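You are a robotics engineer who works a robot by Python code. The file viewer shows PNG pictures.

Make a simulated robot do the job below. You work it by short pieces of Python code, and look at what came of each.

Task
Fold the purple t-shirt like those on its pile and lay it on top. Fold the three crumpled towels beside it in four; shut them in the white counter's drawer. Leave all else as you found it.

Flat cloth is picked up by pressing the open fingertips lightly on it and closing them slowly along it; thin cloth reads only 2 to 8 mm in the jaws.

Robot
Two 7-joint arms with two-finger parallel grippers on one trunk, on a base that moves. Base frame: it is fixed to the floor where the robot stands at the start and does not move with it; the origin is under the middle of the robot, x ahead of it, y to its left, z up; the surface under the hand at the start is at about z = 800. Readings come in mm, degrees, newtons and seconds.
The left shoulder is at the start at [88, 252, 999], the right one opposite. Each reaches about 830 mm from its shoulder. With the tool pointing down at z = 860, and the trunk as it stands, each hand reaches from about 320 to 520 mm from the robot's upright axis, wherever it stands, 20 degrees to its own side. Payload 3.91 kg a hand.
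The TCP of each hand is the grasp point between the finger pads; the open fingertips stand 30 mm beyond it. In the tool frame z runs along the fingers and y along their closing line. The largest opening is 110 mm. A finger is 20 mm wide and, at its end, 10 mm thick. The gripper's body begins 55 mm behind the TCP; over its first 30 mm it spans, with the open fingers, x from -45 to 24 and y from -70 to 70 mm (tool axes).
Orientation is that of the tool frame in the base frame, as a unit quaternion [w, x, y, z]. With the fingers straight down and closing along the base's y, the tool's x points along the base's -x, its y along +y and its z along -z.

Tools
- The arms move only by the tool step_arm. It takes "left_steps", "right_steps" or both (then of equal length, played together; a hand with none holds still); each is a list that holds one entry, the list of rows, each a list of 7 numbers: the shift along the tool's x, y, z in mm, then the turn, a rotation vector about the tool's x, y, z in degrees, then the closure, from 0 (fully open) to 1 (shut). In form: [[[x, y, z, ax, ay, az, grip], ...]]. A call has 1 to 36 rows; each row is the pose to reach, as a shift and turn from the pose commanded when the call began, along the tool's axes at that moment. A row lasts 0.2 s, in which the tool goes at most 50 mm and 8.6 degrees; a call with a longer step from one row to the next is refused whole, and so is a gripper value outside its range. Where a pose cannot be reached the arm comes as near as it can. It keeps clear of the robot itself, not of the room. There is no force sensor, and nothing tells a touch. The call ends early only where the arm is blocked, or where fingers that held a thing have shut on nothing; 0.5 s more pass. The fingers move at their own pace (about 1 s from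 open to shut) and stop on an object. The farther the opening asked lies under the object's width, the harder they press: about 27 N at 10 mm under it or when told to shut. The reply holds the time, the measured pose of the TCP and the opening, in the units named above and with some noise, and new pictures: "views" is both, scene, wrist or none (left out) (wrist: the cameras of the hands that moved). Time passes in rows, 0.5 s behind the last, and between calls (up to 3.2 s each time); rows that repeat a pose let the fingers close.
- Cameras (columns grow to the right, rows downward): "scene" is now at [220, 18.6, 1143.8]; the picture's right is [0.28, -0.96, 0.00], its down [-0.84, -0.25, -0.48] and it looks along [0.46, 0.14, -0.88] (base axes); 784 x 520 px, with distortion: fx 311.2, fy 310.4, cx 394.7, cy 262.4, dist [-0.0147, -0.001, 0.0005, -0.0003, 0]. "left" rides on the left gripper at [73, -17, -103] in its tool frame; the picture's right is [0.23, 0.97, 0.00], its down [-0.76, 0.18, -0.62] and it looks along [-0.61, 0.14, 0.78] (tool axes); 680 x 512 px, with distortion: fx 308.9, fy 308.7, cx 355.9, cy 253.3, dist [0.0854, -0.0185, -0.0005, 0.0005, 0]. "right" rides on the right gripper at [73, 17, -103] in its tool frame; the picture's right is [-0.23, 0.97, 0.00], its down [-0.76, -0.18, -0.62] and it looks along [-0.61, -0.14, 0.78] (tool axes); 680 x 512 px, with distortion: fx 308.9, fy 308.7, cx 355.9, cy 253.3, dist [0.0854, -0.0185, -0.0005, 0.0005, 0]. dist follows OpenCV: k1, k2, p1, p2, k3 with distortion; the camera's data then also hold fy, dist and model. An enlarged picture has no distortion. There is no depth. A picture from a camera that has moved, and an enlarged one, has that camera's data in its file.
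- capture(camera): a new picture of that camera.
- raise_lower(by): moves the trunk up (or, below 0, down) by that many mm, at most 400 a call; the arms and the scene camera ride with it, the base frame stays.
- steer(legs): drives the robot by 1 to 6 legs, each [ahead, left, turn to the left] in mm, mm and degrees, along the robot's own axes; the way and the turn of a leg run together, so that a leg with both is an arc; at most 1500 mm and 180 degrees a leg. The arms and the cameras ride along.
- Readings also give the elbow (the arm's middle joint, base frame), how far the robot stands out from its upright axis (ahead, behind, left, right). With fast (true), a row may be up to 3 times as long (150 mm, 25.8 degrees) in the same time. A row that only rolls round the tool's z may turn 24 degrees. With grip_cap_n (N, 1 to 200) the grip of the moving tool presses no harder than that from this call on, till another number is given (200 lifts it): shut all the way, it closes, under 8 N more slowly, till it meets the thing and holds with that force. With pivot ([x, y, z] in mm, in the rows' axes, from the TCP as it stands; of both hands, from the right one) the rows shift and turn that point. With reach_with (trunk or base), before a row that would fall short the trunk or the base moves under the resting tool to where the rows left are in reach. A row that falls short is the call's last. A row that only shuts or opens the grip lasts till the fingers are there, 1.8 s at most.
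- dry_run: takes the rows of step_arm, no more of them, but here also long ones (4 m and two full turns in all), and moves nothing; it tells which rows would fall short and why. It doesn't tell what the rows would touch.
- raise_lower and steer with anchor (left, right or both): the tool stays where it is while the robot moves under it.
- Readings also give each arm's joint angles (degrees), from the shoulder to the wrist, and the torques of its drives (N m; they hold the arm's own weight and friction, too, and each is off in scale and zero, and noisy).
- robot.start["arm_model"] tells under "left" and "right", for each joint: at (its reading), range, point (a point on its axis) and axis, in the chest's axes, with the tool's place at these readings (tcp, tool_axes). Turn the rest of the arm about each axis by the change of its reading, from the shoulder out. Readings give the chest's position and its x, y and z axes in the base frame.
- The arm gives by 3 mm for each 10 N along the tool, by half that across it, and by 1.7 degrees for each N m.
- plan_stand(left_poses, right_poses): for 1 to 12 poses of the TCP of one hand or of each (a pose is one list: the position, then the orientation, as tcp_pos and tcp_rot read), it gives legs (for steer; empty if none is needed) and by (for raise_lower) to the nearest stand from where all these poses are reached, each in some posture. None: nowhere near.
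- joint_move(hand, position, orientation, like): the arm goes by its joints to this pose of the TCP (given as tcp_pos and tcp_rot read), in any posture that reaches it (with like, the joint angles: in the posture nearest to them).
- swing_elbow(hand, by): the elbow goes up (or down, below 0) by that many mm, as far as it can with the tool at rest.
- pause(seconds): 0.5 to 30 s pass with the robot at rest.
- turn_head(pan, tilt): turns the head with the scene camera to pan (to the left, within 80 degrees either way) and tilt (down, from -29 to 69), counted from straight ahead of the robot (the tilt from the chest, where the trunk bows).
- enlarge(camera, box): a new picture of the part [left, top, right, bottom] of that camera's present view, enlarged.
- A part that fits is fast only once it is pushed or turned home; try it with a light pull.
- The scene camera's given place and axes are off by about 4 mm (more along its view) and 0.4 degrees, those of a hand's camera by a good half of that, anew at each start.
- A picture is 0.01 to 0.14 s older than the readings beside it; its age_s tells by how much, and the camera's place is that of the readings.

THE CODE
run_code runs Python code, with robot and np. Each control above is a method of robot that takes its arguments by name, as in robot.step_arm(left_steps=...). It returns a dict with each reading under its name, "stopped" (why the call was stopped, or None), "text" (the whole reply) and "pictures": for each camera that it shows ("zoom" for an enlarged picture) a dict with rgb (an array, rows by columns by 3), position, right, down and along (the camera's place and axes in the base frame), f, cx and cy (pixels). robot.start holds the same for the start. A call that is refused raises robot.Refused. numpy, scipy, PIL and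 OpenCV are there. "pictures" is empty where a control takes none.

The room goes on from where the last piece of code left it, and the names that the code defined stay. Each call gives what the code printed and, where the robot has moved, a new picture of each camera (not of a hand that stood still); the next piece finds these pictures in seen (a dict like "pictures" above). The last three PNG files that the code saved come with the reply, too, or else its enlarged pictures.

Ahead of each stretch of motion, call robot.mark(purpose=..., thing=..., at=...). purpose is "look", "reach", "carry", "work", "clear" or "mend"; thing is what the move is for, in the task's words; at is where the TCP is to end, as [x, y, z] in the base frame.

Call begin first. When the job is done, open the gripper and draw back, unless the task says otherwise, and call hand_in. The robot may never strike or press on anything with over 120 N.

Request:
begin()

```text
The code runs in /workdir/runs/start0.
clock: 0.0
left_tcp_pos: [351.3, 301.2, 908.5]
left_tcp_rot: [-0.004, 0.001, 1.0, 0.002]
left_width: 110.0
left_joint angles: [121.8, 72.1, -63.0, 137.9, 107.2, -106.6, 67.9]
left_joint torques: [9.04, 0.84, 6.69, -2.02, -0.08, 0.0, -0.04]
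left_elbow: [216.0, 561.0, 1003.8]
right_tcp_pos: [580.9, -61.1, 917.1]
right_tcp_rot: [-0.003, 0.002, 1.0, -0.002]
right_width: 110.0
right_joint angles: [136.7, 15.7, -87.8, 76.1, 99.3, -97.8, 61.5]
right_joint torques: [21.6, 1.99, 8.44, -2.12, -0.13, -0.57, -0.05]
right_elbow: [410.0, -312.9, 1063.1]
trunk travel left (down, up): [-258.0, 256.0]
robot x, y, heading: [-2.1, -0.1, -0.2]
stands out: [630.0, 320.0, 630.0, 380.0]
chest position: [71.6, -0.1, 1010.8]
chest axes: [[0.8112, 0.0, -0.5847], [0.0, 1.0, 0.0], [0.5847, 0.0, 0.8112]]
head pan, tilt: [16.4, 61.2]
at 0 s; pictures: scene, right, left
```

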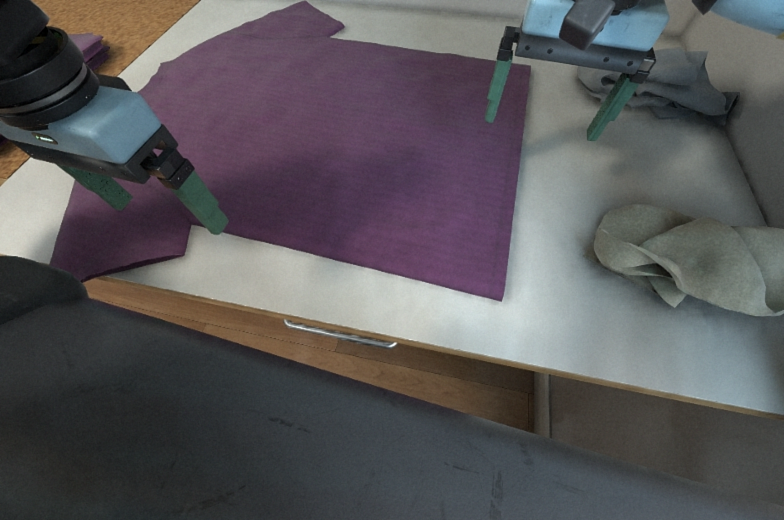

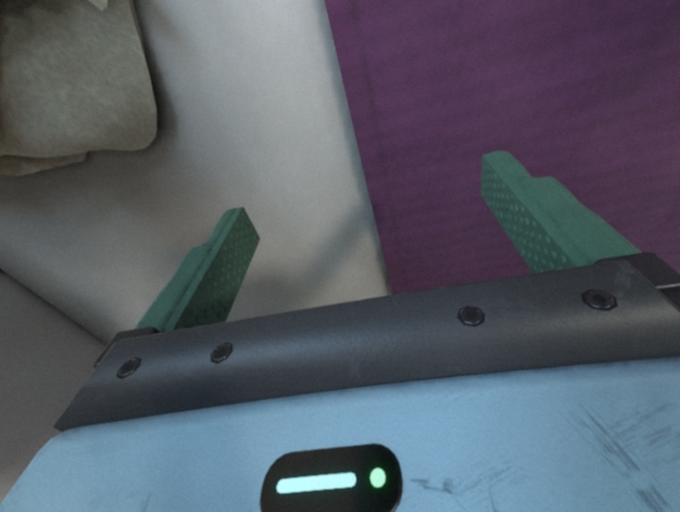

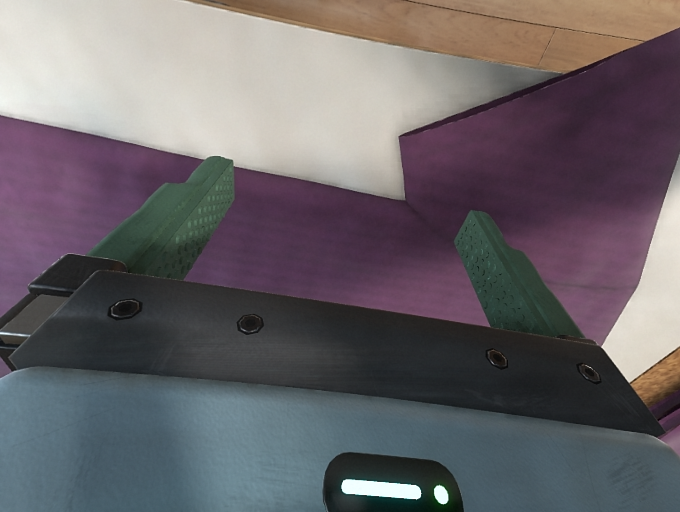

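```python
import pprint
s=robot.start
print(s.keys())
for k,v in s.items():
    if k not in('pictures','text'): print(k, v)
for k,p in s['pictures'].items():
    print(k,{a:b for a,b in p.items() if a!='rgb'})
print([m for m in dir(robot) if not m.startswith('_')])
```

```text
dict_keys(['stopped', 'text', 'clock', 'left_tcp_pos', 'left_tcp_rot', 'left_width', 'left_joint angles', 'left_joint torques', 'left_elbow', 'right_tcp_pos', 'right_tcp_rot', 'right_width', 'right_joint angles', 'right_joint torques', 'right_elbow', 'trunk travel left (down, up)', 'robot x, y, heading', 'stands out', 'chest position', 'chest axes', 'head pan, tilt', 'pictures', 'arm_model'])
stopped None
clock 0.0
left_tcp_pos [351.3, 301.2, 908.5]
left_tcp_rot [-0.004, 0.001, 1.0, 0.002]
left_width 110.0
left_joint angles [121.8, 72.1, -63.0, 137.9, 107.2, -106.6, 67.9]
left_joint torques [9.04, 0.84, 6.69, -2.02, -0.08, 0.0, -0.04]
left_elbow [216.0, 561.0, 1003.8]
right_tcp_pos [580.9, -61.1, 917.1]
right_tcp_rot [-0.003, 0.002, 1.0, -0.002]
right_width 110.0
right_joint angles [136.7, 15.7, -87.8, 76.1, 99.3, -97.8, 61.5]
right_joint torques [21.6, 1.99, 8.44, -2.12, -0.13, -0.57, -0.05]
right_elbow [410.0, -312.9, 1063.1]
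trunk travel left (down, up) [-258.0, 256.0]
robot x, y, heading [-2.1, -0.1, -0.2]
stands out [630.0, 320.0, 630.0, 380.0]
chest position [71.6, -0.1, 1010.8]
chest axes [[0.8112, 0.0, -0.5847], [0.0, 1.0, 0.0], [0.5847, 0.0, 0.8112]]
head pan, tilt [16.4, 61.2]
arm_model {'left': {'at': [121.79, 72.15, -62.96, 137.88, 107.24, -106.63, 67.91], 'range': [[-66.0, 170.0], [-23.0, 147.0], [-147.0, 147.0], [2.0, 144.0], [-164.0, 164.0], [-115.0, 115.0], [-172.0, 172.0]], 'point': [[20.0, 182.0, 0.0], [20.0, 252.0, 0.0], [46.0, 347.0, 16.1], [121.2, 560.6, 78.7], [149.8, 486.2, 143.7], [176.9, 300.5, 235.4], [208.7, 300.7, 190.5]], 'axis': [[0.0, -1.0, 0.0], [-0.5267, 0.0, 0.85], [-0.2606, -0.9518, -0.1615], [0.837, -0.1394, -0.5291], [-0.1294, 0.8892, -0.4389], [-0.7559, -0.3749, -0.5367], [-0.5779, -0.0031, 0.8161]], 'slides': [False, False, False, False, False, False, False], 'tcp': [286.7, 301.1, 80.3], 'tool_axes': [[-0.8161, 0.0013, -0.5779], [-0.0008, 1.0, 0.0033], [0.5779, 0.0031, -0.8161]]}, 'right': {'at': [136.72, 15.66, -87.82, 76.14, 99.34, -97.79, 61.54], 'range': [[-66.0, 170.0], [-23.0, 147.0], [-147.0, 147.0], [2.0, 144.0], [-164.0, 164.0], [-115.0, 115.0], [-172.0, 172.0]], 'point': [[20.0, -182.0, 0.0], [20.0, -252.0, 0.0], [85.9, -278.9, 70.0], [244.4, -312.9, 240.0], [293.0, -242.2, 296.5], [358.0, -60.6, 376.7], [389.8, -60.8, 331.9]], 'axis': [[0.0, -1.0, 0.0], [0.728, 0.0, -0.6856], [0.6601, -0.2699, 0.701], [-0.7345, -0.0367, 0.6776], [0.3107, 0.8695, 0.3839], [0.7145, -0.4801, 0.509], [0.579, -0.0027, -0.8153]], 'slides': [False, False, False, False, False, False, False], 'tcp': [468.0, -61.1, 221.8], 'tool_axes': [[-0.8153, 0.004, -0.579], [0.0048, 1.0, 0.0001], [0.579, -0.0027, -0.8153]]}}
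scene {'position': array([ 220. ,   18.6, 1143.8]), 'right': array([ 0.2819, -0.9595,  0.    ]), 'down': array([-0.8407, -0.247 , -0.4819]), 'along': array([ 0.4623,  0.1358, -0.8762]), 'f': 311.2, 'cx': 394.7, 'cy': 262.4, 'fy': 310.4, 'dist': array([-0.0147, -0.001 ,  0.0005, -0.0003,  0.    ]), 'model': 'radial', 'age_s': 0.097}
right {'position': array([ 508.3,  -43.7, 1020.8]), 'right': array([ 0.2324,  0.9726, -0.0042]), 'down': array([ 0.7643, -0.18  ,  0.6193]), 'along': array([ 0.6016, -0.1471, -0.7851]), 'f': 308.9, 'cx': 355.9, 'cy': 253.3, 'fy': 308.7, 'dist': array([ 0.0854, -0.0185, -0.0005,  0.0005,  0.    ]), 'model': 'radial', 'age_s': 0.119}
left {'position': array([ 279.6,  283.3, 1012.4]), 'right': array([-0.2248,  0.9744,  0.0046]), 'down': array([0.7665, 0.1739, 0.6183]), 'along': array([ 0.6017,  0.1426, -0.7859]), 'f': 308.9, 'cx': 355.9, 'cy': 253.3, 'fy': 308.7, 'dist': array([ 0.0854, -0.0185, -0.0005,  0.0005,  0.    ]), 'model': 'radial', 'age_s': 0.111}
['Refused', 'start']
at 0 s; pictures: none, as the robot has not moved
```

```python
import cv2, os, pickle
from PIL import Image
from scipy.spatial.transform import Rotation as R
P={}
def save(p,name,scale=1):
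    im=p['rgb'] if isinstance(p,dict) else p
    if scale!=1: im=cv2.resize(im,None,fx=scale,fy=scale,interpolation=cv2.INTER_CUBIC)
    Image.fromarray(im).save(name+'.png')
def Kd(p):
    K=np.array([[p['f'],0,p['cx']],[0,p.get('fy',p['f']),p['cy']],[0,0,1.]])
    d=np.array(p.get('dist',np.zeros(5)),float) if p.get('dist',None) is not None else np.zeros(5)
    return K,d
def ray(p,uv):
    K,d=Kd(p)
    uv=np.array(uv,float).reshape(-1,1,2)
    n=cv2.undistortPointsIter(uv,K,d,None,None,(cv2.TERM_CRITERIA_COUNT|cv2.TERM_CRITERIA_EPS,50,1e-9)).reshape(-1,2)
    v=n[:,:1]*p['right']+n[:,1:]*p['down']+p['along']
    return v/np.linalg.norm(v,axis=1,keepdims=True)
def onz(p,uv,z):
    v=ray(p,uv); t=(z-p['position'][2])/v[:,2]
    return np.round(p['position']+v*t[:,None],1)
def proj(p,X):
    K,d=Kd(p); X=np.array(X,float).reshape(-1,3)-p['position']
    c=np.stack([X@p['right'],X@p['down'],X@p['along']],1)
    uv,_=cv2.projectPoints(c,np.zeros(3),np.zeros(3),K,d)
    return uv.reshape(-1,2),c[:,2]
def tri(obs):
    A=np.zeros((3,3));b=np.zeros(3);L=[]
    for p,uv in obs:
        v=ray(p,uv)[0];M=np.eye(3)-np.outer(v,v);A+=M;b+=M@p['position'];L.append((M,p['position']))
    x=np.linalg.solve(A,b)
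    return np.round(x,1),[round(float(np.linalg.norm(M@(x-o))),1) for M,o in L]
P['s0']=robot.start['pictures']['scene'];P['l0']=robot.start['pictures']['left'];P['r0']=robot.start['pictures']['right']
robot.mark(purpose='look',thing='pile of t-shirts',at=[351,301,908])
r=robot.turn_head(pan=50,tilt=25);P['s1']=r['pictures']['scene'];save(P['s1'],'s1')
robot.mark(purpose='look',thing='counter and towels',at=[581,-61,917])
r=robot.turn_head(pan=0,tilt=20);P['s2']=r['pictures']['scene'];save(P['s2'],'s2')
r=robot.turn_head(pan=-40,tilt=40);P['s3']=r['pictures']['scene'];save(P['s3'],'s3')
print(r['text'])
```

```text
clock: 4.5
left_tcp_pos: [351.3, 301.2, 908.5]
left_tcp_rot: [-0.004, 0.001, 1.0, 0.002]
left_width: 110.0
left_joint angles: [121.8, 72.1, -63.0, 137.9, 107.2, -106.6, 67.9]
left_joint torques: [9.33, 0.92, 6.53, -2.17, -0.07, 0.05, -0.03]
left_elbow: [216.0, 561.0, 1003.8]
right_tcp_pos: [580.9, -61.1, 917.1]
right_tcp_rot: [-0.003, 0.002, 1.0, -0.002]
right_width: 110.0
right_joint angles: [136.7, 15.7, -87.8, 76.1, 99.3, -97.8, 61.5]
right_joint torques: [21.51, 2.1, 8.21, -2.05, -0.19, -0.53, -0.07]
right_elbow: [410.0, -312.9, 1063.1]
trunk travel left (down, up): [-258.0, 256.0]
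robot x, y, heading: [-2.1, -0.1, -0.2]
stands out: [630.0, 320.0, 630.0, 380.0]
chest position: [71.6, -0.1, 1010.8]
chest axes: [[0.8112, 0.0, -0.5847], [0.0, 1.0, 0.0], [0.5847, 0.0, 0.8112]]
head pan, tilt: [-40.1, 40.0]
at 4 s; pictures: scene, s1.png, s2.png, s3.png
```

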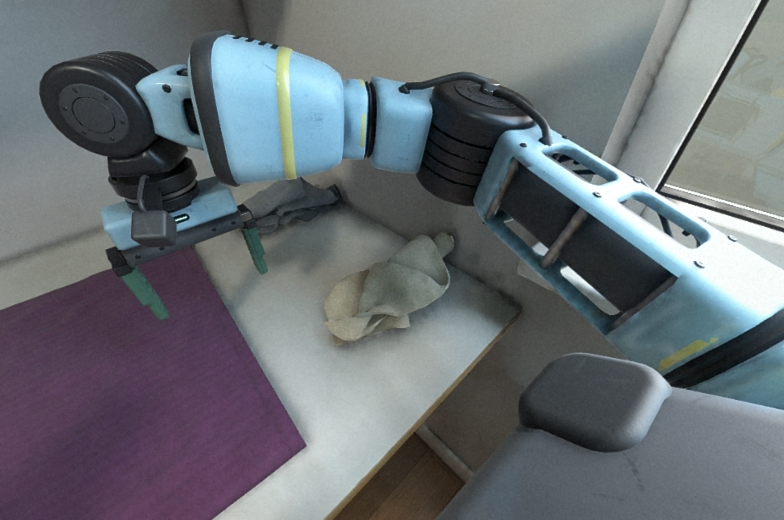

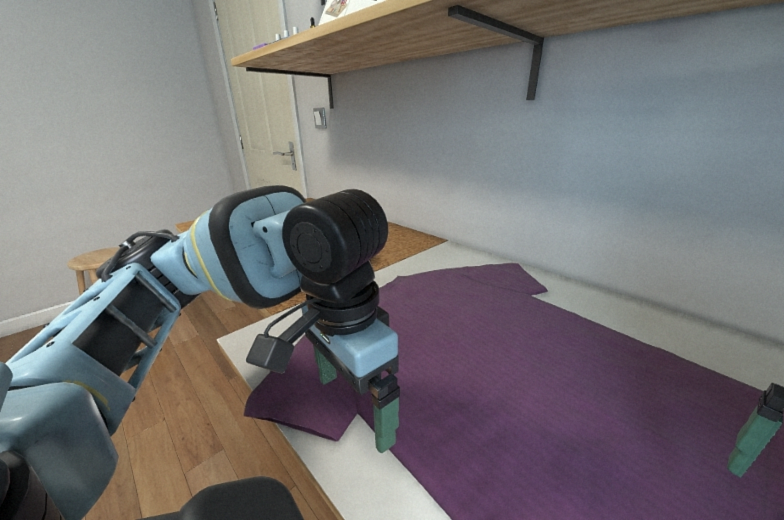

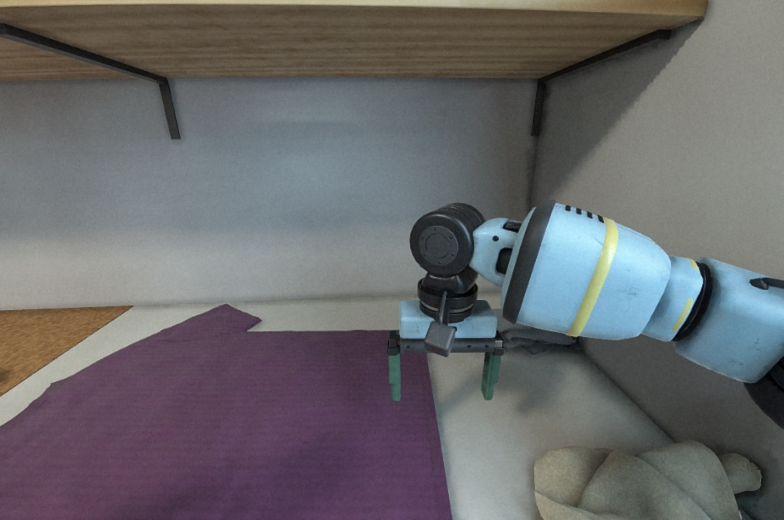

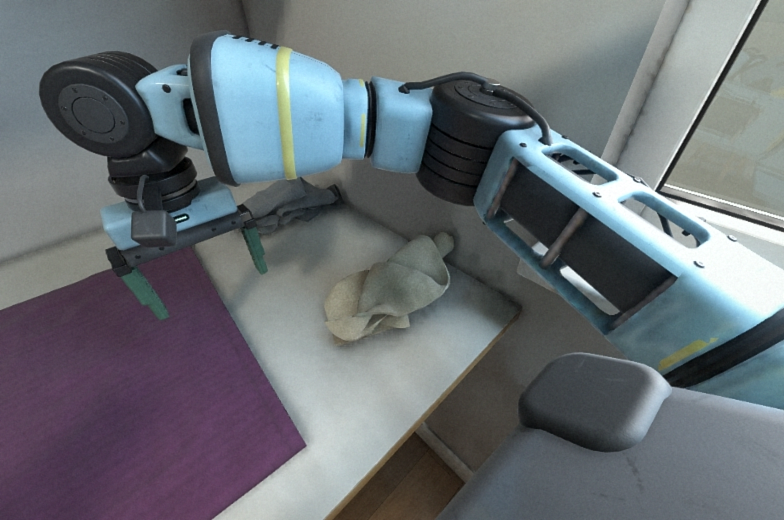

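```python
print('shirt s0', onz(P['s0'],[(503,300),(530,66),(191,224),(186,256),(331,38),(345,27),(305,1),(161,63),(50,265)],800))
print('edge s0', onz(P['s0'],[(100,279),(530,370),(783,416),(200,0),(0,185)],800))
print('s3 corner',onz(P['s3'],[(521,310),(345,203),(330,515),(305,447),(0,262)],800))
print('s2',onz(P['s2'],[(133,306),(0,310),(580,340),(670,440),(250,302),(227,304),(262,320)],800))
print('s1',onz(P['s1'],[(217,340),(447,240),(340,517),(245,415),(338,440),(358,415)],800))
print('towel beige',onz(P['s3'],[(335,345),(450,240),(390,290)],810))
print('towel gray',onz(P['s0'],[(580,80),(738,95),(660,85)],810))
save(P['s0'],'a',2);save(P['s3'],'b',2)
```

```text
shirt s0 [[ 388.7  -65.6  800. ]
 [ 900.2  -58.8  800. ]
 [ 380.7  355.1  800. ]
 [ 335.   331.6  800. ]
 [ 887.4  355.8  800. ]
 [ 939.8  344.   800. ]
 [1032.3  482.3  800. ]
 [ 707.9  648.9  800. ]
 [ 273.6  494.3  800. ]]
edge s0 [[ 275.8  416.3  800. ]
 [ 316.4 -103.   800. ]
 [ 341.6 -357.6  800. ]
 [ 971.6  735.   800. ]
 [ 362.2  682.2  800. ]]
s3 corner [[ 343.7 -417.7  800. ]
 [ 809.1 -392.7  800. ]
 [ 315.   -53.1  800. ]
 [ 384.   -63.4  800. ]
 [1049.5  236.2  800. ]]
s2 [[1007.9  723.3  800. ]
 [ 981.2 1076.6  800. ]
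 [ 847.7 -418.   800. ]
 [ 587.9 -409.1  800. ]
 [1033.5  408.4  800. ]
 [1021.2  467.4  800. ]
 [ 935.3  334.9  800. ]]
s1 [[ 263.6  668.9  800. ]
 [1028.4  745.2  800. ]
 [ 292.1  253.4  800. ]
 [ 252.9  455.4  800. ]
 [ 337.5  333.6  800. ]
 [ 380.5  348.9  800. ]]
towel beige [[ 469.6 -156.2  810. ]
 [ 534.6 -461.3  810. ]
 [ 503.3 -281.8  810. ]]
towel gray [[ 861.4 -148.9  810. ]
 [ 904.9 -428.7  810. ]
 [ 891.2 -291.9  810. ]]
at 4 s; pictures: a.png, b.png
```

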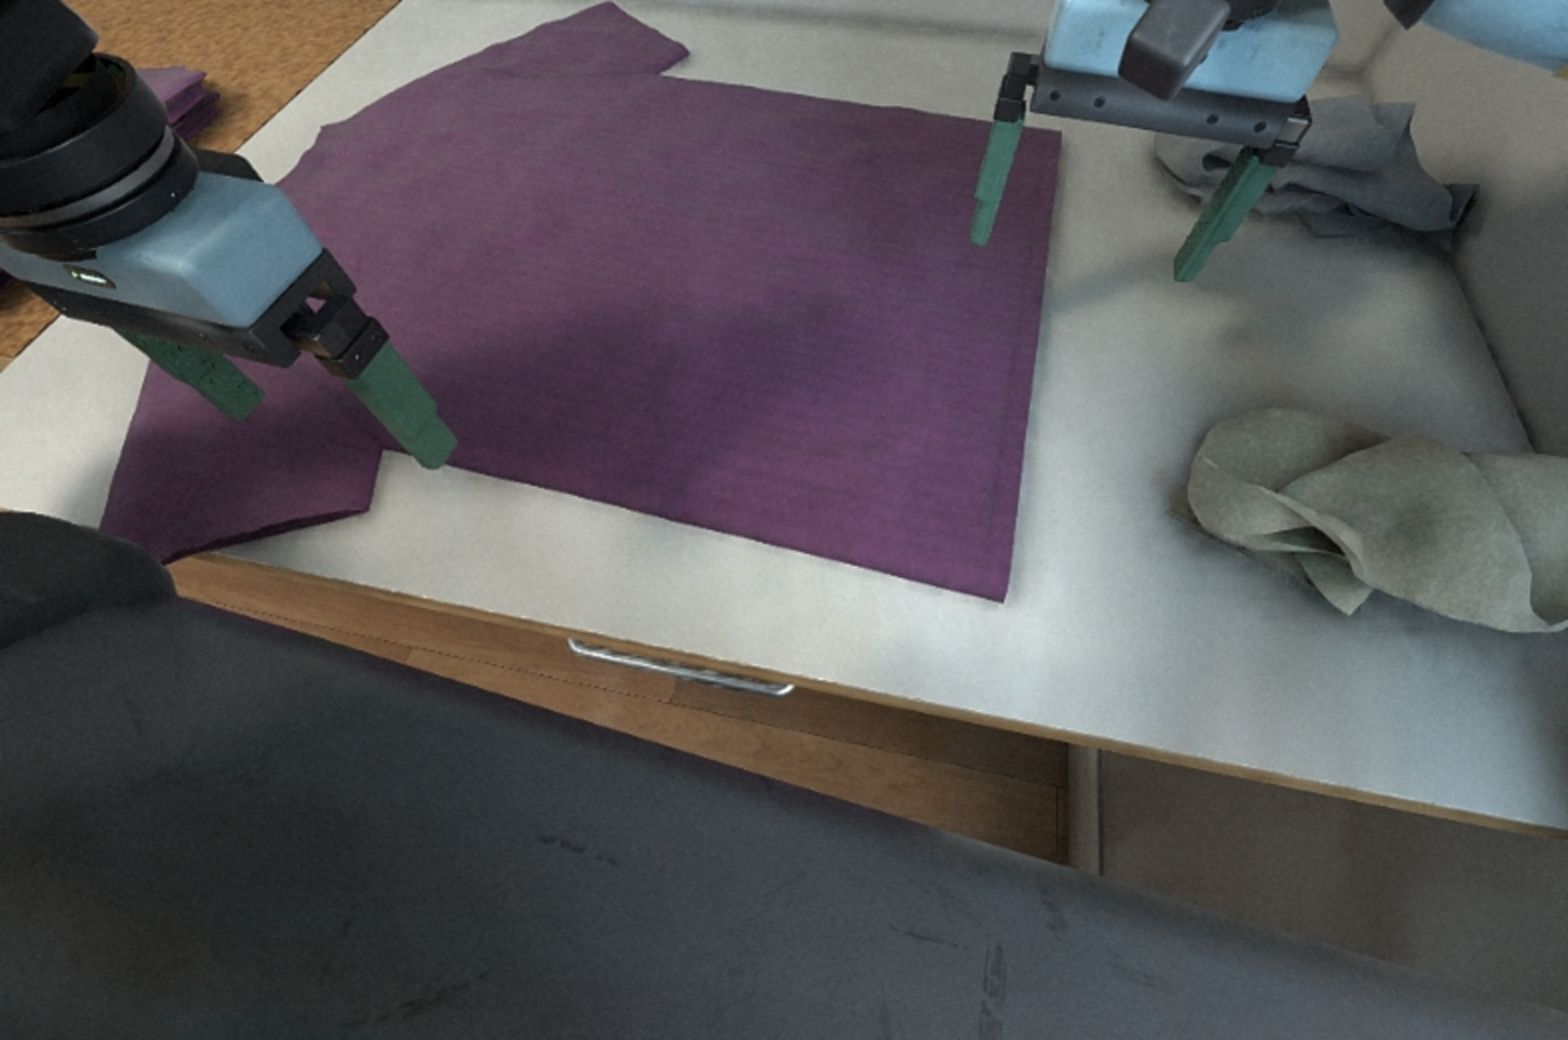

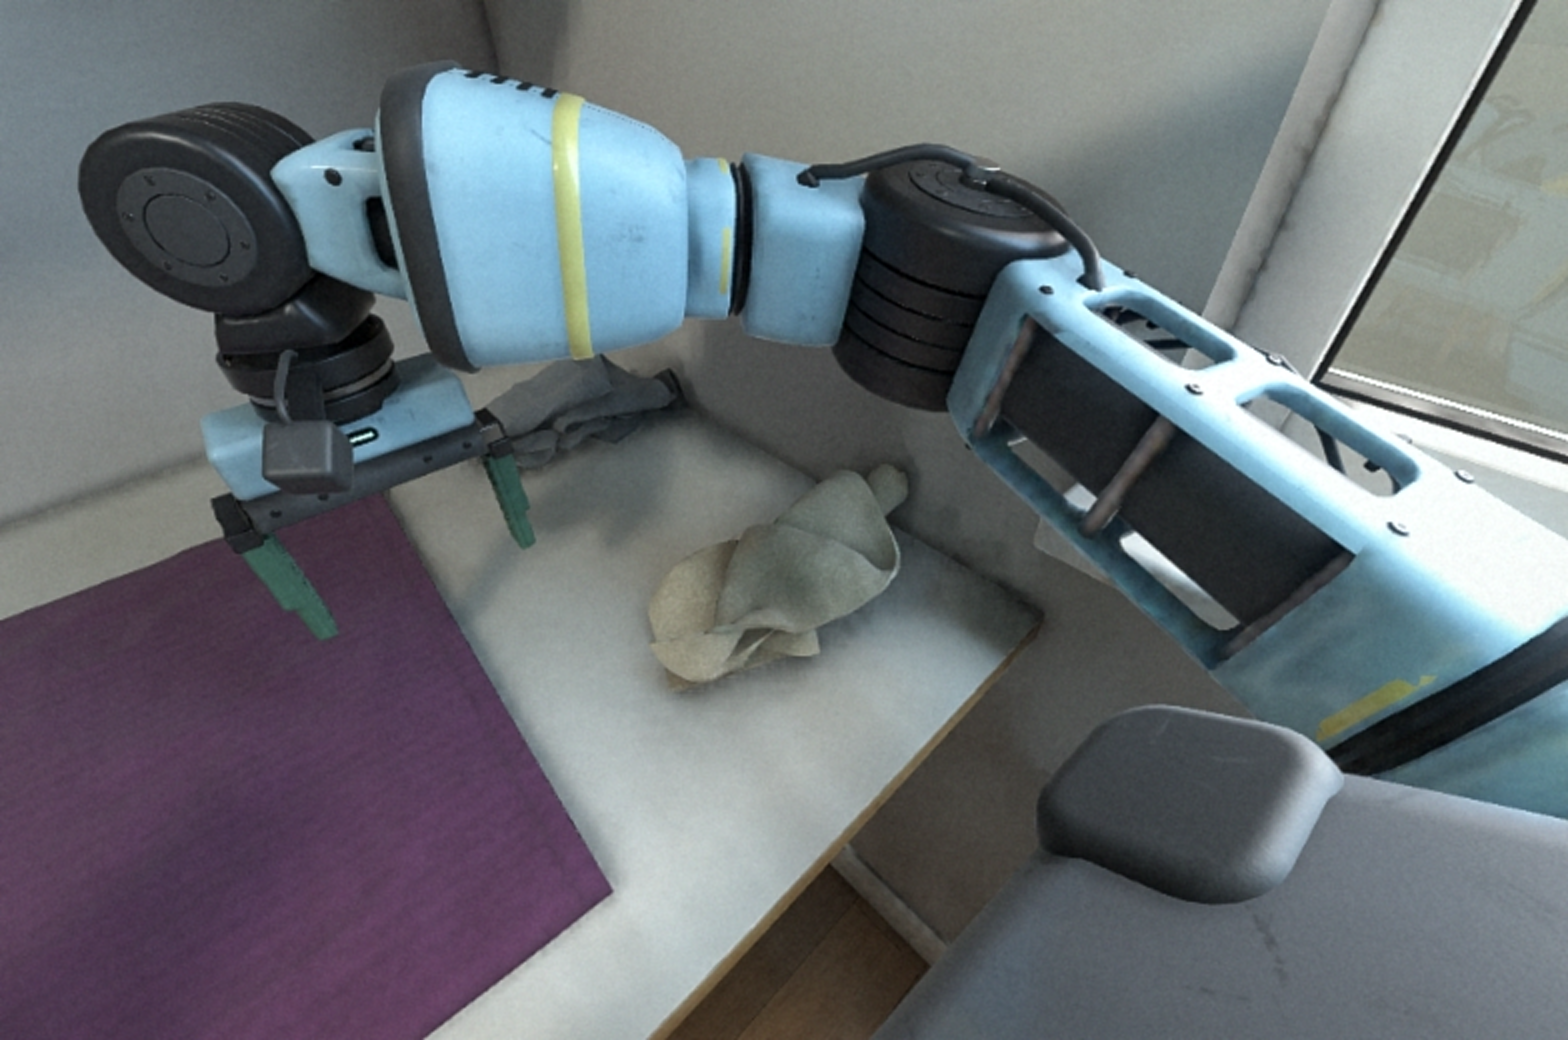

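```python
z=robot.enlarge(camera='scene',box=[300,210,480,360]);save(z['pictures']['zoom'],'a')
z=robot.enlarge(camera='scene',box=[220,150,380,260]);save(z['pictures']['zoom'],'b')
robot.mark(purpose='look',thing='pile of t-shirts',at=[351,301,908])
r=robot.turn_head(pan=65,tilt=35);P['s4']=r['pictures']['scene']
```

```text
at 7 s; pictures: scene, a.png, b.png
```

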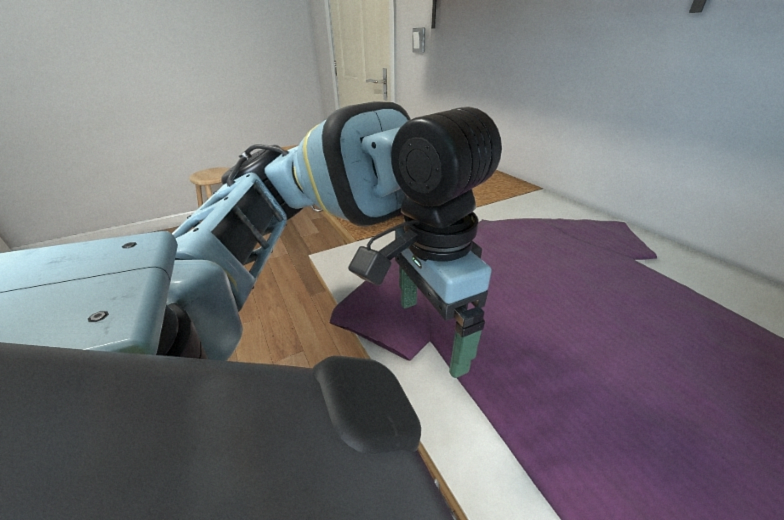

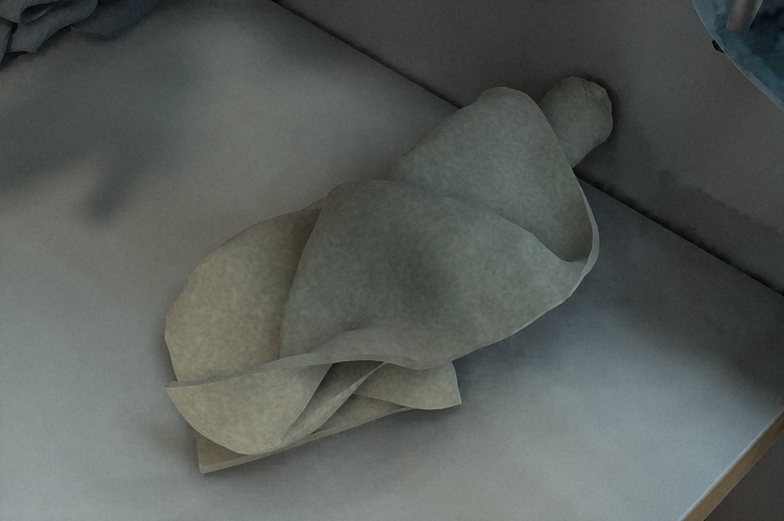

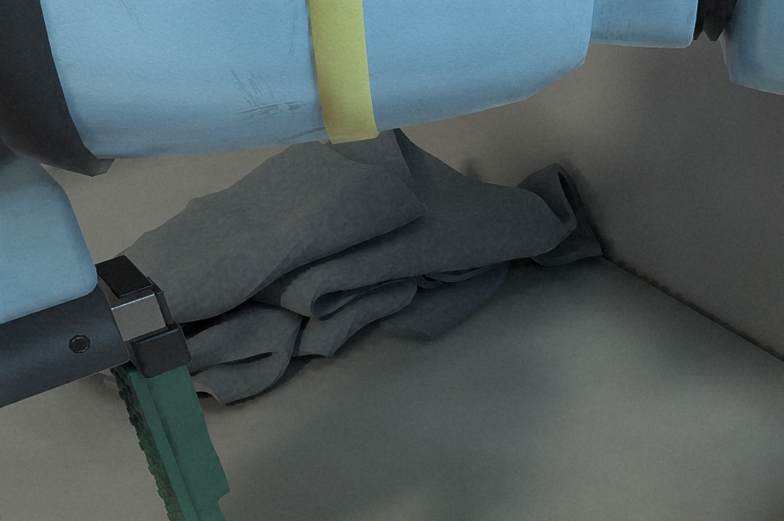

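```python
for z in (800,760,720): print(z,onz(P['s0'],[(108,48),(95,68),(0,150),(103,36)],z))
for k in ('s1','s2','s3','s4'): print(k,P[k]['position'],P[k]['along'])
th=np.radians(4.4); nrm=np.array([np.cos(th),np.sin(th),0]); tng=np.array([-np.sin(th),np.cos(th),0])
def onplane(p,uv,n,d):
    v=ray(p,uv); t=(d-p['position']@n)/(v@n); return np.round(p['position']+v*t[:,None],1)
print('wall d', np.array([1028,745,800])@nrm, onz(P['s2'],[(400,296),(250,301),(100,307)],800)@nrm)
print(onplane(P['s2'],[(400,78),(168,82),(175,138),(540,80),(536,135)],nrm,1085))
print(onplane(P['s1'],[(540,38),(531,98),(330,75)],nrm,1085))
print(onz(P['s2'],[(400,12),(705,18),(100,8)],1330))
print(onz(P['s1'],[(232,65),(380,17)],1330))
print(robot.dry_run(right_steps=[[[-200,0,90,0,0,0,0]]])['text'])
```

```text
800 [[728.2 798.5 800. ]
 [658.8 769.5 800. ]
 [421.8 751.1 800. ]
 [767.2 846.5 800. ]]
760 [[787.4 889.2 760. ]
 [709.8 856.9 760. ]
 [445.3 836.4 760. ]
 [830.8 942.9 760. ]]
720 [[ 846.5  979.9  720. ]
 [ 760.9  944.3  720. ]
 [ 468.8  921.6  720. ]
 [ 894.5 1039.2  720. ]]
s1 [ 216.9   71.3 1195.8] [ 0.584   0.6931 -0.4226]
s2 [2.511e+02 1.000e-01 1.204e+03] [ 9.396e-01  9.000e-04 -3.422e-01]
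s3 [ 222.5  -55.4 1172.1] [ 0.5857 -0.4931 -0.6433]
s4 [ 194.4   80.7 1179.7] [ 0.3454  0.7417 -0.575 ]
wall d 1082.1259052437538 [1068.21897895 1068.17493895 1060.6831017 ]
[[1089.1  -11.7 1364.8]
 [1048.4  517.1 1352.3]
 [1047.6  528.  1232.5]
 [1115.6 -355.7 1367. ]
 [1116.3 -364.8 1240.9]]
[[1047.8  524.8 1371. ]
 [1047.9  523.8 1243.7]
 [ 980.6 1398.2 1362.2]]
[[ 612.8   -4.7 1330. ]
 [ 615.8 -307.2 1330. ]
 [ 594.5  272.7 1330. ]]
[[ 513.8 1109.4 1330. ]
 [ 557.1  507.9 1330. ]]
right hand would fall short: row 1 (row 1: the arm is stretched; short by 90.0 mm and 0.0 degrees; no clear posture reaches the last pose from here; it does with the base 200.0 mm ahead and 0.0 to the left; with reach_with the robot looks for a place from which the rows are in reach)
at 7 s; pictures: scene
```

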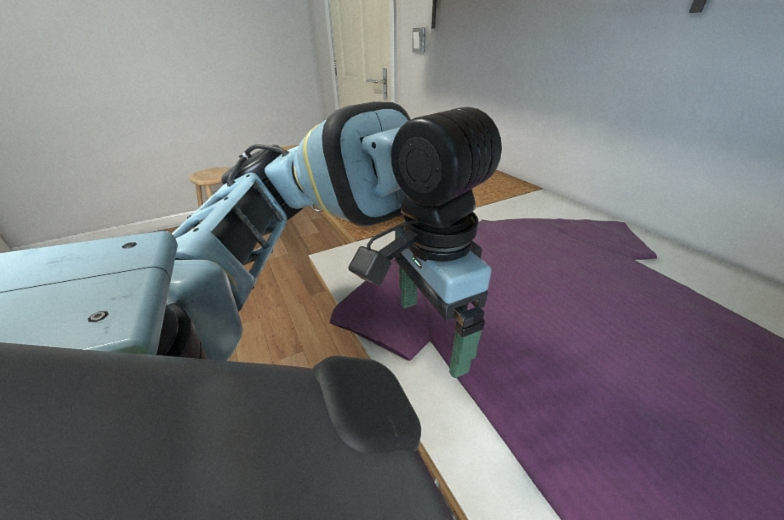

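```python
def quat(M):
    q=R.from_matrix(M).as_quat(); return [float(q[3]),float(q[0]),float(q[1]),float(q[2])]
def mat(q): return R.from_quat([q[1],q[2],q[3],q[0]]).as_matrix()
D0=np.array([[-1,0,0],[0,1,0],[0,0,-1.]])
def ori(yaw=0,pitch=0,roll=0):
    # yaw about world z; pitch>0 fingers point forward (along yawed +x); roll>0 fingers point to yawed +y
    return R.from_euler('z',yaw,degrees=True).as_matrix()@R.from_euler('y',-pitch,degrees=True).as_matrix()@R.from_euler('x',roll,degrees=True).as_matrix()@D0
for x in (600,700,750,800,850,900,950,1000):
    for pt in (0,40):
        try:
            r=robot.plan_stand(left_poses=[[x,560,830]+quat(ori(0,pt))],right_poses=[[x,0,830]+quat(ori(0,pt))])
            print(x,pt,r['text'])
        except Exception as e: print(x,pt,e)
```

```text
600 0 legs: [[75.0, 75.0, 0.0]]
by: 0.0
600 40 legs: []
by: 0.0
700 0 legs: [[150.0, 75.0, 0.0]]
by: 0.0
700 40 legs: [[75.0, 0.0, 0.0]]
by: 0.0
750 0 legs: [[225.0, 75.0, 0.0]]
by: 100.0
750 40 legs: [[150.0, 0.0, 0.0]]
by: 0.0
800 0 legs: [[225.0, 225.0, 0.0]]
by: 100.0
800 40 legs: [[150.0, 75.0, 0.0]]
by: 0.0
850 0 legs: [[300.0, 225.0, 0.0]]
by: 200.0
850 40 legs: [[150.0, 150.0, 0.0]]
by: 0.0
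900 0 legs: [[300.0, 225.0, 0.0]]
by: 200.0
900 40 legs: [[225.0, 225.0, 0.0]]
by: 100.0
950 0 legs: None
by: None
950 40 legs: [[300.0, 225.0, 0.0]]
by: 200.0
1000 0 legs: None
by: None
1000 40 legs: [[300.0, 225.0, 0.0]]
by: 200.0
at 7 s; pictures: scene
```

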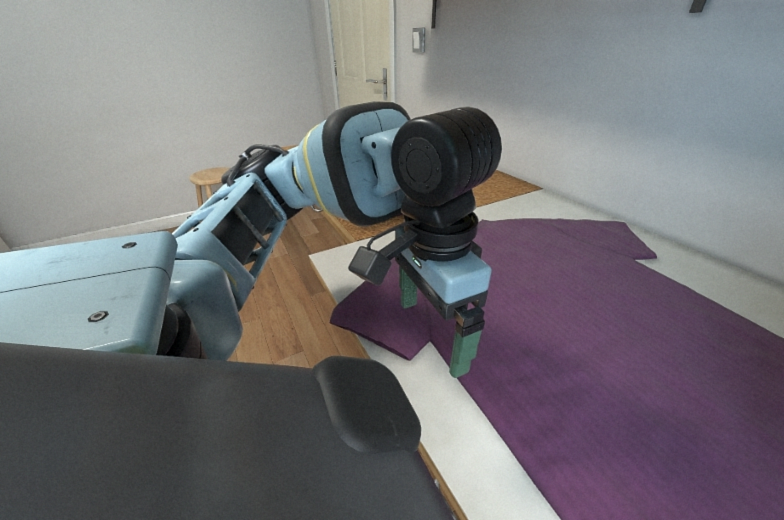

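```python
robot.mark(purpose='reach',thing='purple t-shirt',at=[440,595,908])
r=robot.steer(legs=[[90,290,1]]);print(r['text']);P['s5']=r['pictures']['scene']
ST=r
```

```text
clock: 9.7
left_tcp_pos: [435.1, 599.4, 907.8]
left_tcp_rot: [-0.004, -0.007, 1.0, 0.001]
left_width: 110.0
left_joint angles: [121.8, 72.2, -63.0, 137.9, 107.3, -106.6, 67.9]
left_joint torques: [9.18, 0.63, 6.43, -1.78, -0.05, 0.0, -0.03]
left_elbow: [296.0, 856.1, 1003.9]
right_tcp_pos: [670.4, 240.7, 916.9]
right_tcp_rot: [-0.003, -0.005, 1.0, -0.002]
right_width: 110.0
right_joint angles: [136.7, 15.6, -87.8, 76.1, 99.3, -97.8, 61.5]
right_joint torques: [21.55, 2.25, 8.2, -2.26, -0.15, -0.58, -0.05]
right_elbow: [503.0, -14.0, 1062.9]
trunk travel left (down, up): [-258.0, 256.0]
robot x, y, heading: [86.2, 289.2, 0.8]
stands out: [640.0, 320.0, 630.0, 380.0]
chest position: [160.2, 294.3, 1010.9]
chest axes: [[0.8109, 0.0117, -0.5851], [-0.0149, 0.9999, -0.0006], [0.585, 0.0092, 0.811]]
head pan, tilt: [65.0, 35.1]
at 10 s; pictures: scene, right, left
```

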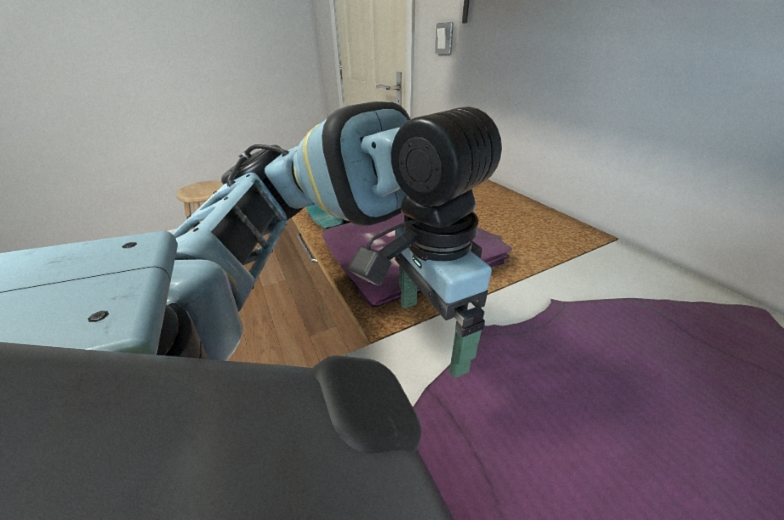

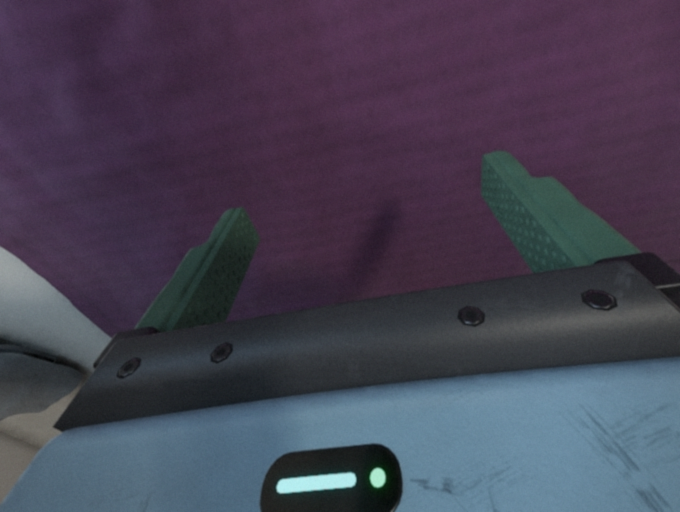

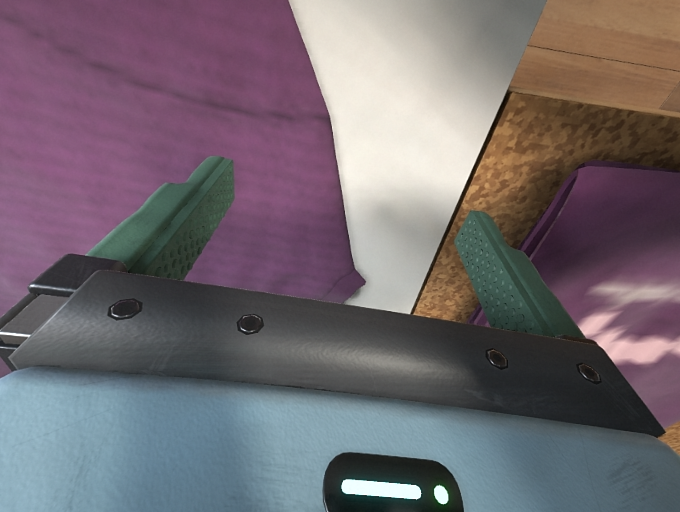

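```python
from scipy.spatial.transform import Slerp
from scipy.optimize import least_squares
AM=robot.start['arm_model']
def fk_chest(h,q):
    m=AM[h];Rm=np.eye(3);t=np.zeros(3);pts=[]
    for i in range(7):
        a=np.array(m['axis'][i]);a=a/np.linalg.norm(a);p=np.array(m['point'][i])
        pts.append(Rm@p+t)
        Ri=R.from_rotvec(a*np.radians(q[i]-m['at'][i])).as_matrix()
        t=Rm@(p-Ri@p)+t;Rm=Rm@Ri
    return Rm@np.array(m['tcp'])+t,Rm@np.array(m['tool_axes']).T,np.array(pts)
def chest(st=None):
    st=st or ST
    return np.array(st['chest position']),np.array(st['chest axes']).T
def fk(h,q,ch=None):
    c,C=ch or chest();p,M,pts=fk_chest(h,q);return C@p+c,C@M,pts@C.T+c
for h in('left','right'):
    p,M,pts=fk(h,ST[h+'_joint angles']);print(p,ST[h+'_tcp_pos'],quat(M),pts.round())
def ik(h,pos,M,q0=None,ch=None,w=0.02):
    q0=np.array(q0 if q0 is not None else ST[h+'_joint angles'],float);rg=np.array(AM[h]['range'])
    def f(q):
        p,Mq,_=fk(h,q,ch);return np.r_[p-pos,200*R.from_matrix(Mq@M.T).as_rotvec(),w*(q-q0)]
    s=least_squares(f,np.clip(q0,rg[:,0]+2.1,rg[:,1]-2.1),bounds=(rg[:,0]+2,rg[:,1]-2))
    return s.x,np.linalg.norm(s.fun[:3]),np.degrees(np.linalg.norm(s.fun[3:6])/200)
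CMD={};GR={'left':0.,'right':0.}
def sync(r,hands=('left','right')):
    global ST;ST=r
    for h in hands: CMD[h]=(np.array(r[h+'_tcp_pos'],float),mat(r[h+'_tcp_rot']))
sync(ST)
def brief(r):
    print('t',r['clock'],'stopped:',r['stopped'],'base',r['robot x, y, heading'],'chest',r['chest position'])
    for h in('left','right'): print(' ',h,r[h+'_tcp_pos'],'w',r[h+'_width'],'q',r[h+'_joint angles'],'el',r[h+'_elbow'],'tq',r[h+'_joint torques'])
def seg(a,b,n,ease=False):
    # a,b=(pos,M,grip)
    sl=Slerp([0,1],R.from_matrix([a[1],b[1]]));out=[]
    for i in range(1,n+1):
        t=i/n
        if ease: t=0.5*t+0.5*(3*t*t-2*t**3)
        out.append((a[0]+(b[0]-a[0])*t,sl(t).as_matrix(),a[2]+(b[2]-a[2])*t))
    return out
def nrows(a,b,v,wv=7.5):
    return max(1,int(np.ceil(max(np.linalg.norm(b[0]-a[0])/v,np.degrees(R.from_matrix(a[1].T@b[1]).magnitude())/wv)-1e-6)))
def W(pos=None,M=None,g=None,v=40,n=None): return dict(pos=pos,M=M,g=g,v=v,n=n)
def build(paths,start=None):
    # paths: {hand:[W,...]} equal waypoint counts; legs are played together
    cur={h:(start[h] if start else (CMD[h][0],CMD[h][1],GR[h])) for h in paths};out={h:[] for h in paths}
    for i in range(len(next(iter(paths.values())))):
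        nx={};n=1
        for h in paths:
            w=paths[h][i];c=cur[h]
            nx[h]=(np.array(w['pos'],float) if w['pos'] is not None else c[0],w['M'] if w['M'] is not None else c[1],w['g'] if w['g'] is not None else c[2])
            n=max(n,nrows(c,nx[h],w['v']),w['n'] or 1)
        for h in paths: out[h]+=seg(cur[h],nx[h],n);cur[h]=nx[h]
    return out
def torows(h,poses):
    p0,M0=CMD[h]
    return [[float(x) for x in np.r_[M0.T@(p-p0),np.degrees(R.from_matrix(M0.T@M).as_rotvec()),min(1,max(0,g))]] for p,M,g in poses]
def dry(tr):
    n=len(next(iter(tr.values())));idx=list(range(n)) if n<=36 else sorted(set(np.linspace(0,n-1,36).round().astype(int)))
    r=robot.dry_run(**{h+'_steps':[torows(h,[tr[h][i] for i in idx])] for h in tr});print(n,'rows; dry:',r['text']);return r
def play(tr,views=None,quiet=False,**kw):
    global ST
    n=len(next(iter(tr.values())));k=int(np.ceil(n/36));m=int(np.ceil(n/k))
    for i in range(0,n,m):
        a={h+'_steps':[torows(h,tr[h][i:i+m])] for h in tr}
        if views and i+m>=n: a['views']=views
        r=robot.step_arm(**a,**kw);ST=r
        bad=False
        for h in tr:
            p,M,g=tr[h][i:i+m][-1];GR[h]=g
            e=np.linalg.norm(p-np.array(r[h+'_tcp_pos']))
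            if r['stopped'] or e>25: bad=True
            CMD[h]=(p,M)
        if bad:
            print('!! short/stopped',r['text']);sync(r,tr.keys());return r
    if not quiet: brief(r)
    return r
def go(left=None,right=None,check=False,**kw):
    paths={h:p for h,p in(('left',left),('right',right)) if p}
    tr=build(paths)
    if check: return dry(tr)
    return play(tr,**kw)
P['l5']=seen['left'];P['r5']=seen['right']
z=robot.enlarge(camera='scene',box=[280,170,540,340]);save(z['pictures']['zoom'],'a')
print(tri([(P['s0'],(108,49)),(P['s5'],(511,248))]))
print(onz(P['s5'],[(618,239),(371,343),(378,305),(322,232),(511,252)],800))
print(onz(P['l5'],[(511,91),(583,165),(365,279),(329,116)],800))
```

```text
[434.86865973 599.51369133 907.95285438] [435.1, 599.4, 907.8] [-0.0050037287530570315, -0.006829508721453733, 0.9999636716159648, 0.0009879056171015735] [[ 174.  477.  999.]
 [ 173.  547.  999.]
 [ 202.  642.  997.]
 [ 296.  857. 1003.]
 [ 358.  784. 1039.]
 [ 437.  599. 1098.]
 [ 436.  599. 1043.]]
[670.39736299 241.08342753 916.91909201] [670.4, 240.7, 916.9] [-0.0035932497749803357, -0.005961809898398966, 0.9999741631074238, -0.0017940168330275502] [[ 179.  113.  999.]
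 [ 180.   43.  999.]
 [ 275.   17. 1018.]
 [ 504.  -13. 1063.]
 [ 575.   59. 1080.]
 [ 672.  242. 1107.]
 [ 671.  242. 1052.]]
(array([731.6, 790.8, 810.9]), [13.1, 13.1])
[[1030.3  739.5  800. ]
 [ 379.6  685.4  800. ]
 [ 421.1  760.8  800. ]
 [ 391.7 1061.   800. ]
 [ 755.1  799.7  800. ]]
[[382.6 682.1 800. ]
 [413.2 754.9 800. ]
 [553.1 636.7 800. ]
 [421.2 577.7 800. ]]
at 10 s; pictures: a.png
```

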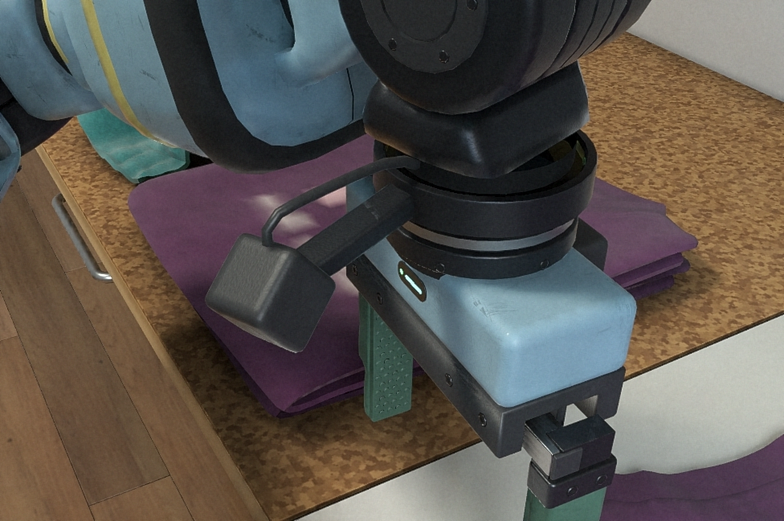

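```python
robot.mark(purpose='reach',thing='purple t-shirt, far sleeve',at=[700,500,980])
path=[W([700,500,980],ori(0,25),0,v=45)]
go(left=path,check=True)
r=go(left=path,views='both')
P['s6']=r['pictures']['scene'];P['l6']=r['pictures']['left']
z=robot.enlarge(camera='scene',box=[280,170,540,340]);P['z6']=z['pictures']['zoom'];save(P['z6'],'a')
```

```text
7 rows; dry: every row is in reach
t 11.6 stopped: None base [86.0, 288.8, 0.8] chest [159.7, 293.5, 1010.4]
  left [699.8, 499.2, 980.5] w 110.0 q [132.3, 37.5, -72.5, 95.5, 76.0, -96.9, 54.2] el [447.9, 729.1, 1039.9] tq [17.17, 0.39, 8.69, -0.36, -0.52, 0.45, 0.02]
  right [669.6, 240.0, 917.3] w 110.0 q [136.8, 15.6, -87.8, 76.1, 99.4, -97.8, 61.5] el [503.1, -14.9, 1062.0] tq [21.31, 2.35, 8.48, -2.32, -0.19, -0.59, 0.0]
at 12 s; pictures: scene, left, a.png
```

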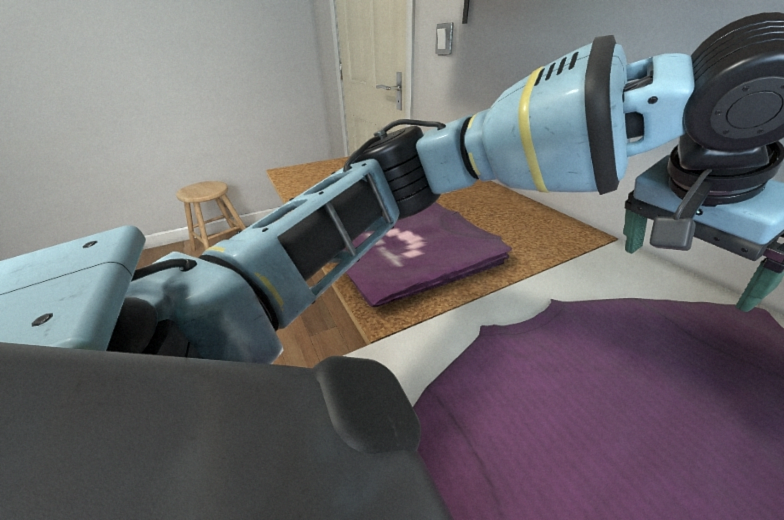

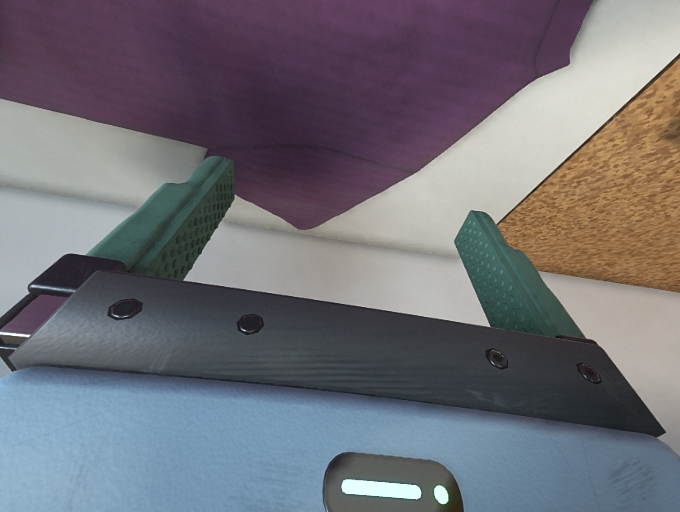

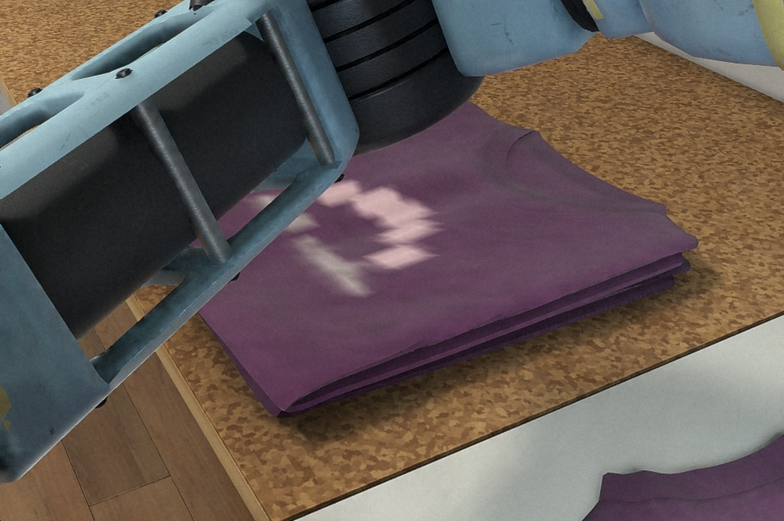

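```python
z=robot.enlarge(camera='scene',box=[345,255,445,321]);P['z6a']=z['pictures']['zoom'];save(P['z6a'],'a')
z=robot.enlarge(camera='scene',box=[425,200,535,290]);P['z6b']=z['pictures']['zoom'];save(P['z6b'],'b')
print({k:v for k,v in P['z6'].items() if k!='rgb'})
for zz in (820,830,840):
    print(zz,onz(P['z6'],[(279,408),(697,242),(667,207),(539,131),(478,105),(488,165)],zz), onz(P['s5'],[(323,233)],zz),onz(P['l5'],[(583,166)],zz))
print(onz(P['z6'],[(272,416),(675,288)],800))
def ortho(p,x0,x1,y0,y1,z=800,s=1.0,grid=100):
    xs=np.arange(x1,x0,-1/s);ys=np.arange(y1,y0,-1/s)
    X,Y=np.meshgrid(xs,ys,indexing='ij');pts=np.stack([X,Y,np.full_like(X,z)],-1).reshape(-1,3)-p['position']
    c=np.stack([pts@p['right'],pts@p['down'],pts@p['along']],1);K,d=Kd(p)
    a=c[:,0]/c[:,2];b=c[:,1]/c[:,2];r2=a*a+b*b;f=1+d[0]*r2+d[1]*r2*r2
    u=K[0,0]*(a*f+2*d[2]*a*b+d[3]*(r2+2*a*a))+K[0,2];v=K[1,1]*(b*f+d[2]*(r2+2*b*b)+2*d[3]*a*b)+K[1,2]
    bad=(c[:,2]<1)|(r2>3);u[bad]=-9;v[bad]=-9
    im=cv2.remap(p['rgb'],u.reshape(X.shape).astype('f4'),v.reshape(X.shape).astype('f4'),cv2.INTER_CUBIC)
    if grid:
        ov=im.copy()
        for x in range(int(np.ceil(x0/grid))*grid,int(x1)+1,grid):
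            r_=int((x1-x)*s);cv2.line(ov,(0,r_),(im.shape[1],r_),(255,255,0),1)
        for y in range(int(np.ceil(y0/grid))*grid,int(y1)+1,grid):
            c_=int((y1-y)*s);cv2.line(ov,(c_,0),(c_,im.shape[0]),(255,255,0),1)
        im=cv2.addWeighted(im,.72,ov,.28,0)
        for x in range(int(np.ceil(x0/grid))*grid,int(x1)+1,grid): cv2.putText(im,str(x),(2,int((x1-x)*s)-2),0,.42,(255,255,0),1)
        for y in range(int(np.ceil(y0/grid))*grid,int(y1)+1,grid): cv2.putText(im,str(y),(int((y1-y)*s)+2,12),0,.42,(0,255,255),1)
    return im
save(np.hstack([ortho(P['z6'],330,830,680,1180,825,1.4),ortho(P['s5'],330,830,680,1180,825,1.4)]),'c')
```

```text
{'position': array([ 281.1,  376. , 1179.2]), 'right': array([ 9.128e-01, -4.084e-01,  2.000e-04]), 'down': array([-0.2348, -0.5251, -0.818 ]), 'along': array([ 0.3342,  0.7467, -0.5752]), 'f': 934.4, 'cx': 345.2, 'cy': 282.8, 'age_s': 0.119}
820 [[ 406.   745.9  820. ]
 [ 739.3  786.1  820. ]
 [ 752.4  834.   820. ]
 [ 737.3  982.9  820. ]
 [ 716.6 1051.2  820. ]
 [ 664.1  947.1  820. ]] [[ 387.  1019.3  820. ]] [[409.1 738.9 820. ]]
830 [[ 402.5  735.6  830. ]
 [ 726.6  774.7  830. ]
 [ 739.3  821.2  830. ]
 [ 724.6  966.   830. ]
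 [ 704.5 1032.4  830. ]
 [ 653.4  931.2  830. ]] [[ 384.  1001.5  830. ]] [[406.7 730.6 830. ]]
840 [[ 399.   725.3  840. ]
 [ 713.8  763.3  840. ]
 [ 726.2  808.5  840. ]
 [ 711.9  949.1  840. ]
 [ 692.3 1013.6  840. ]
 [ 642.8  915.3  840. ]] [[381.1 983.6 840. ]] [[404.4 722.4 840. ]]
[[406.7 761.8 800. ]
 [709.6 768.3 800. ]]
at 12 s; pictures: a.png, b.png, c.png
```

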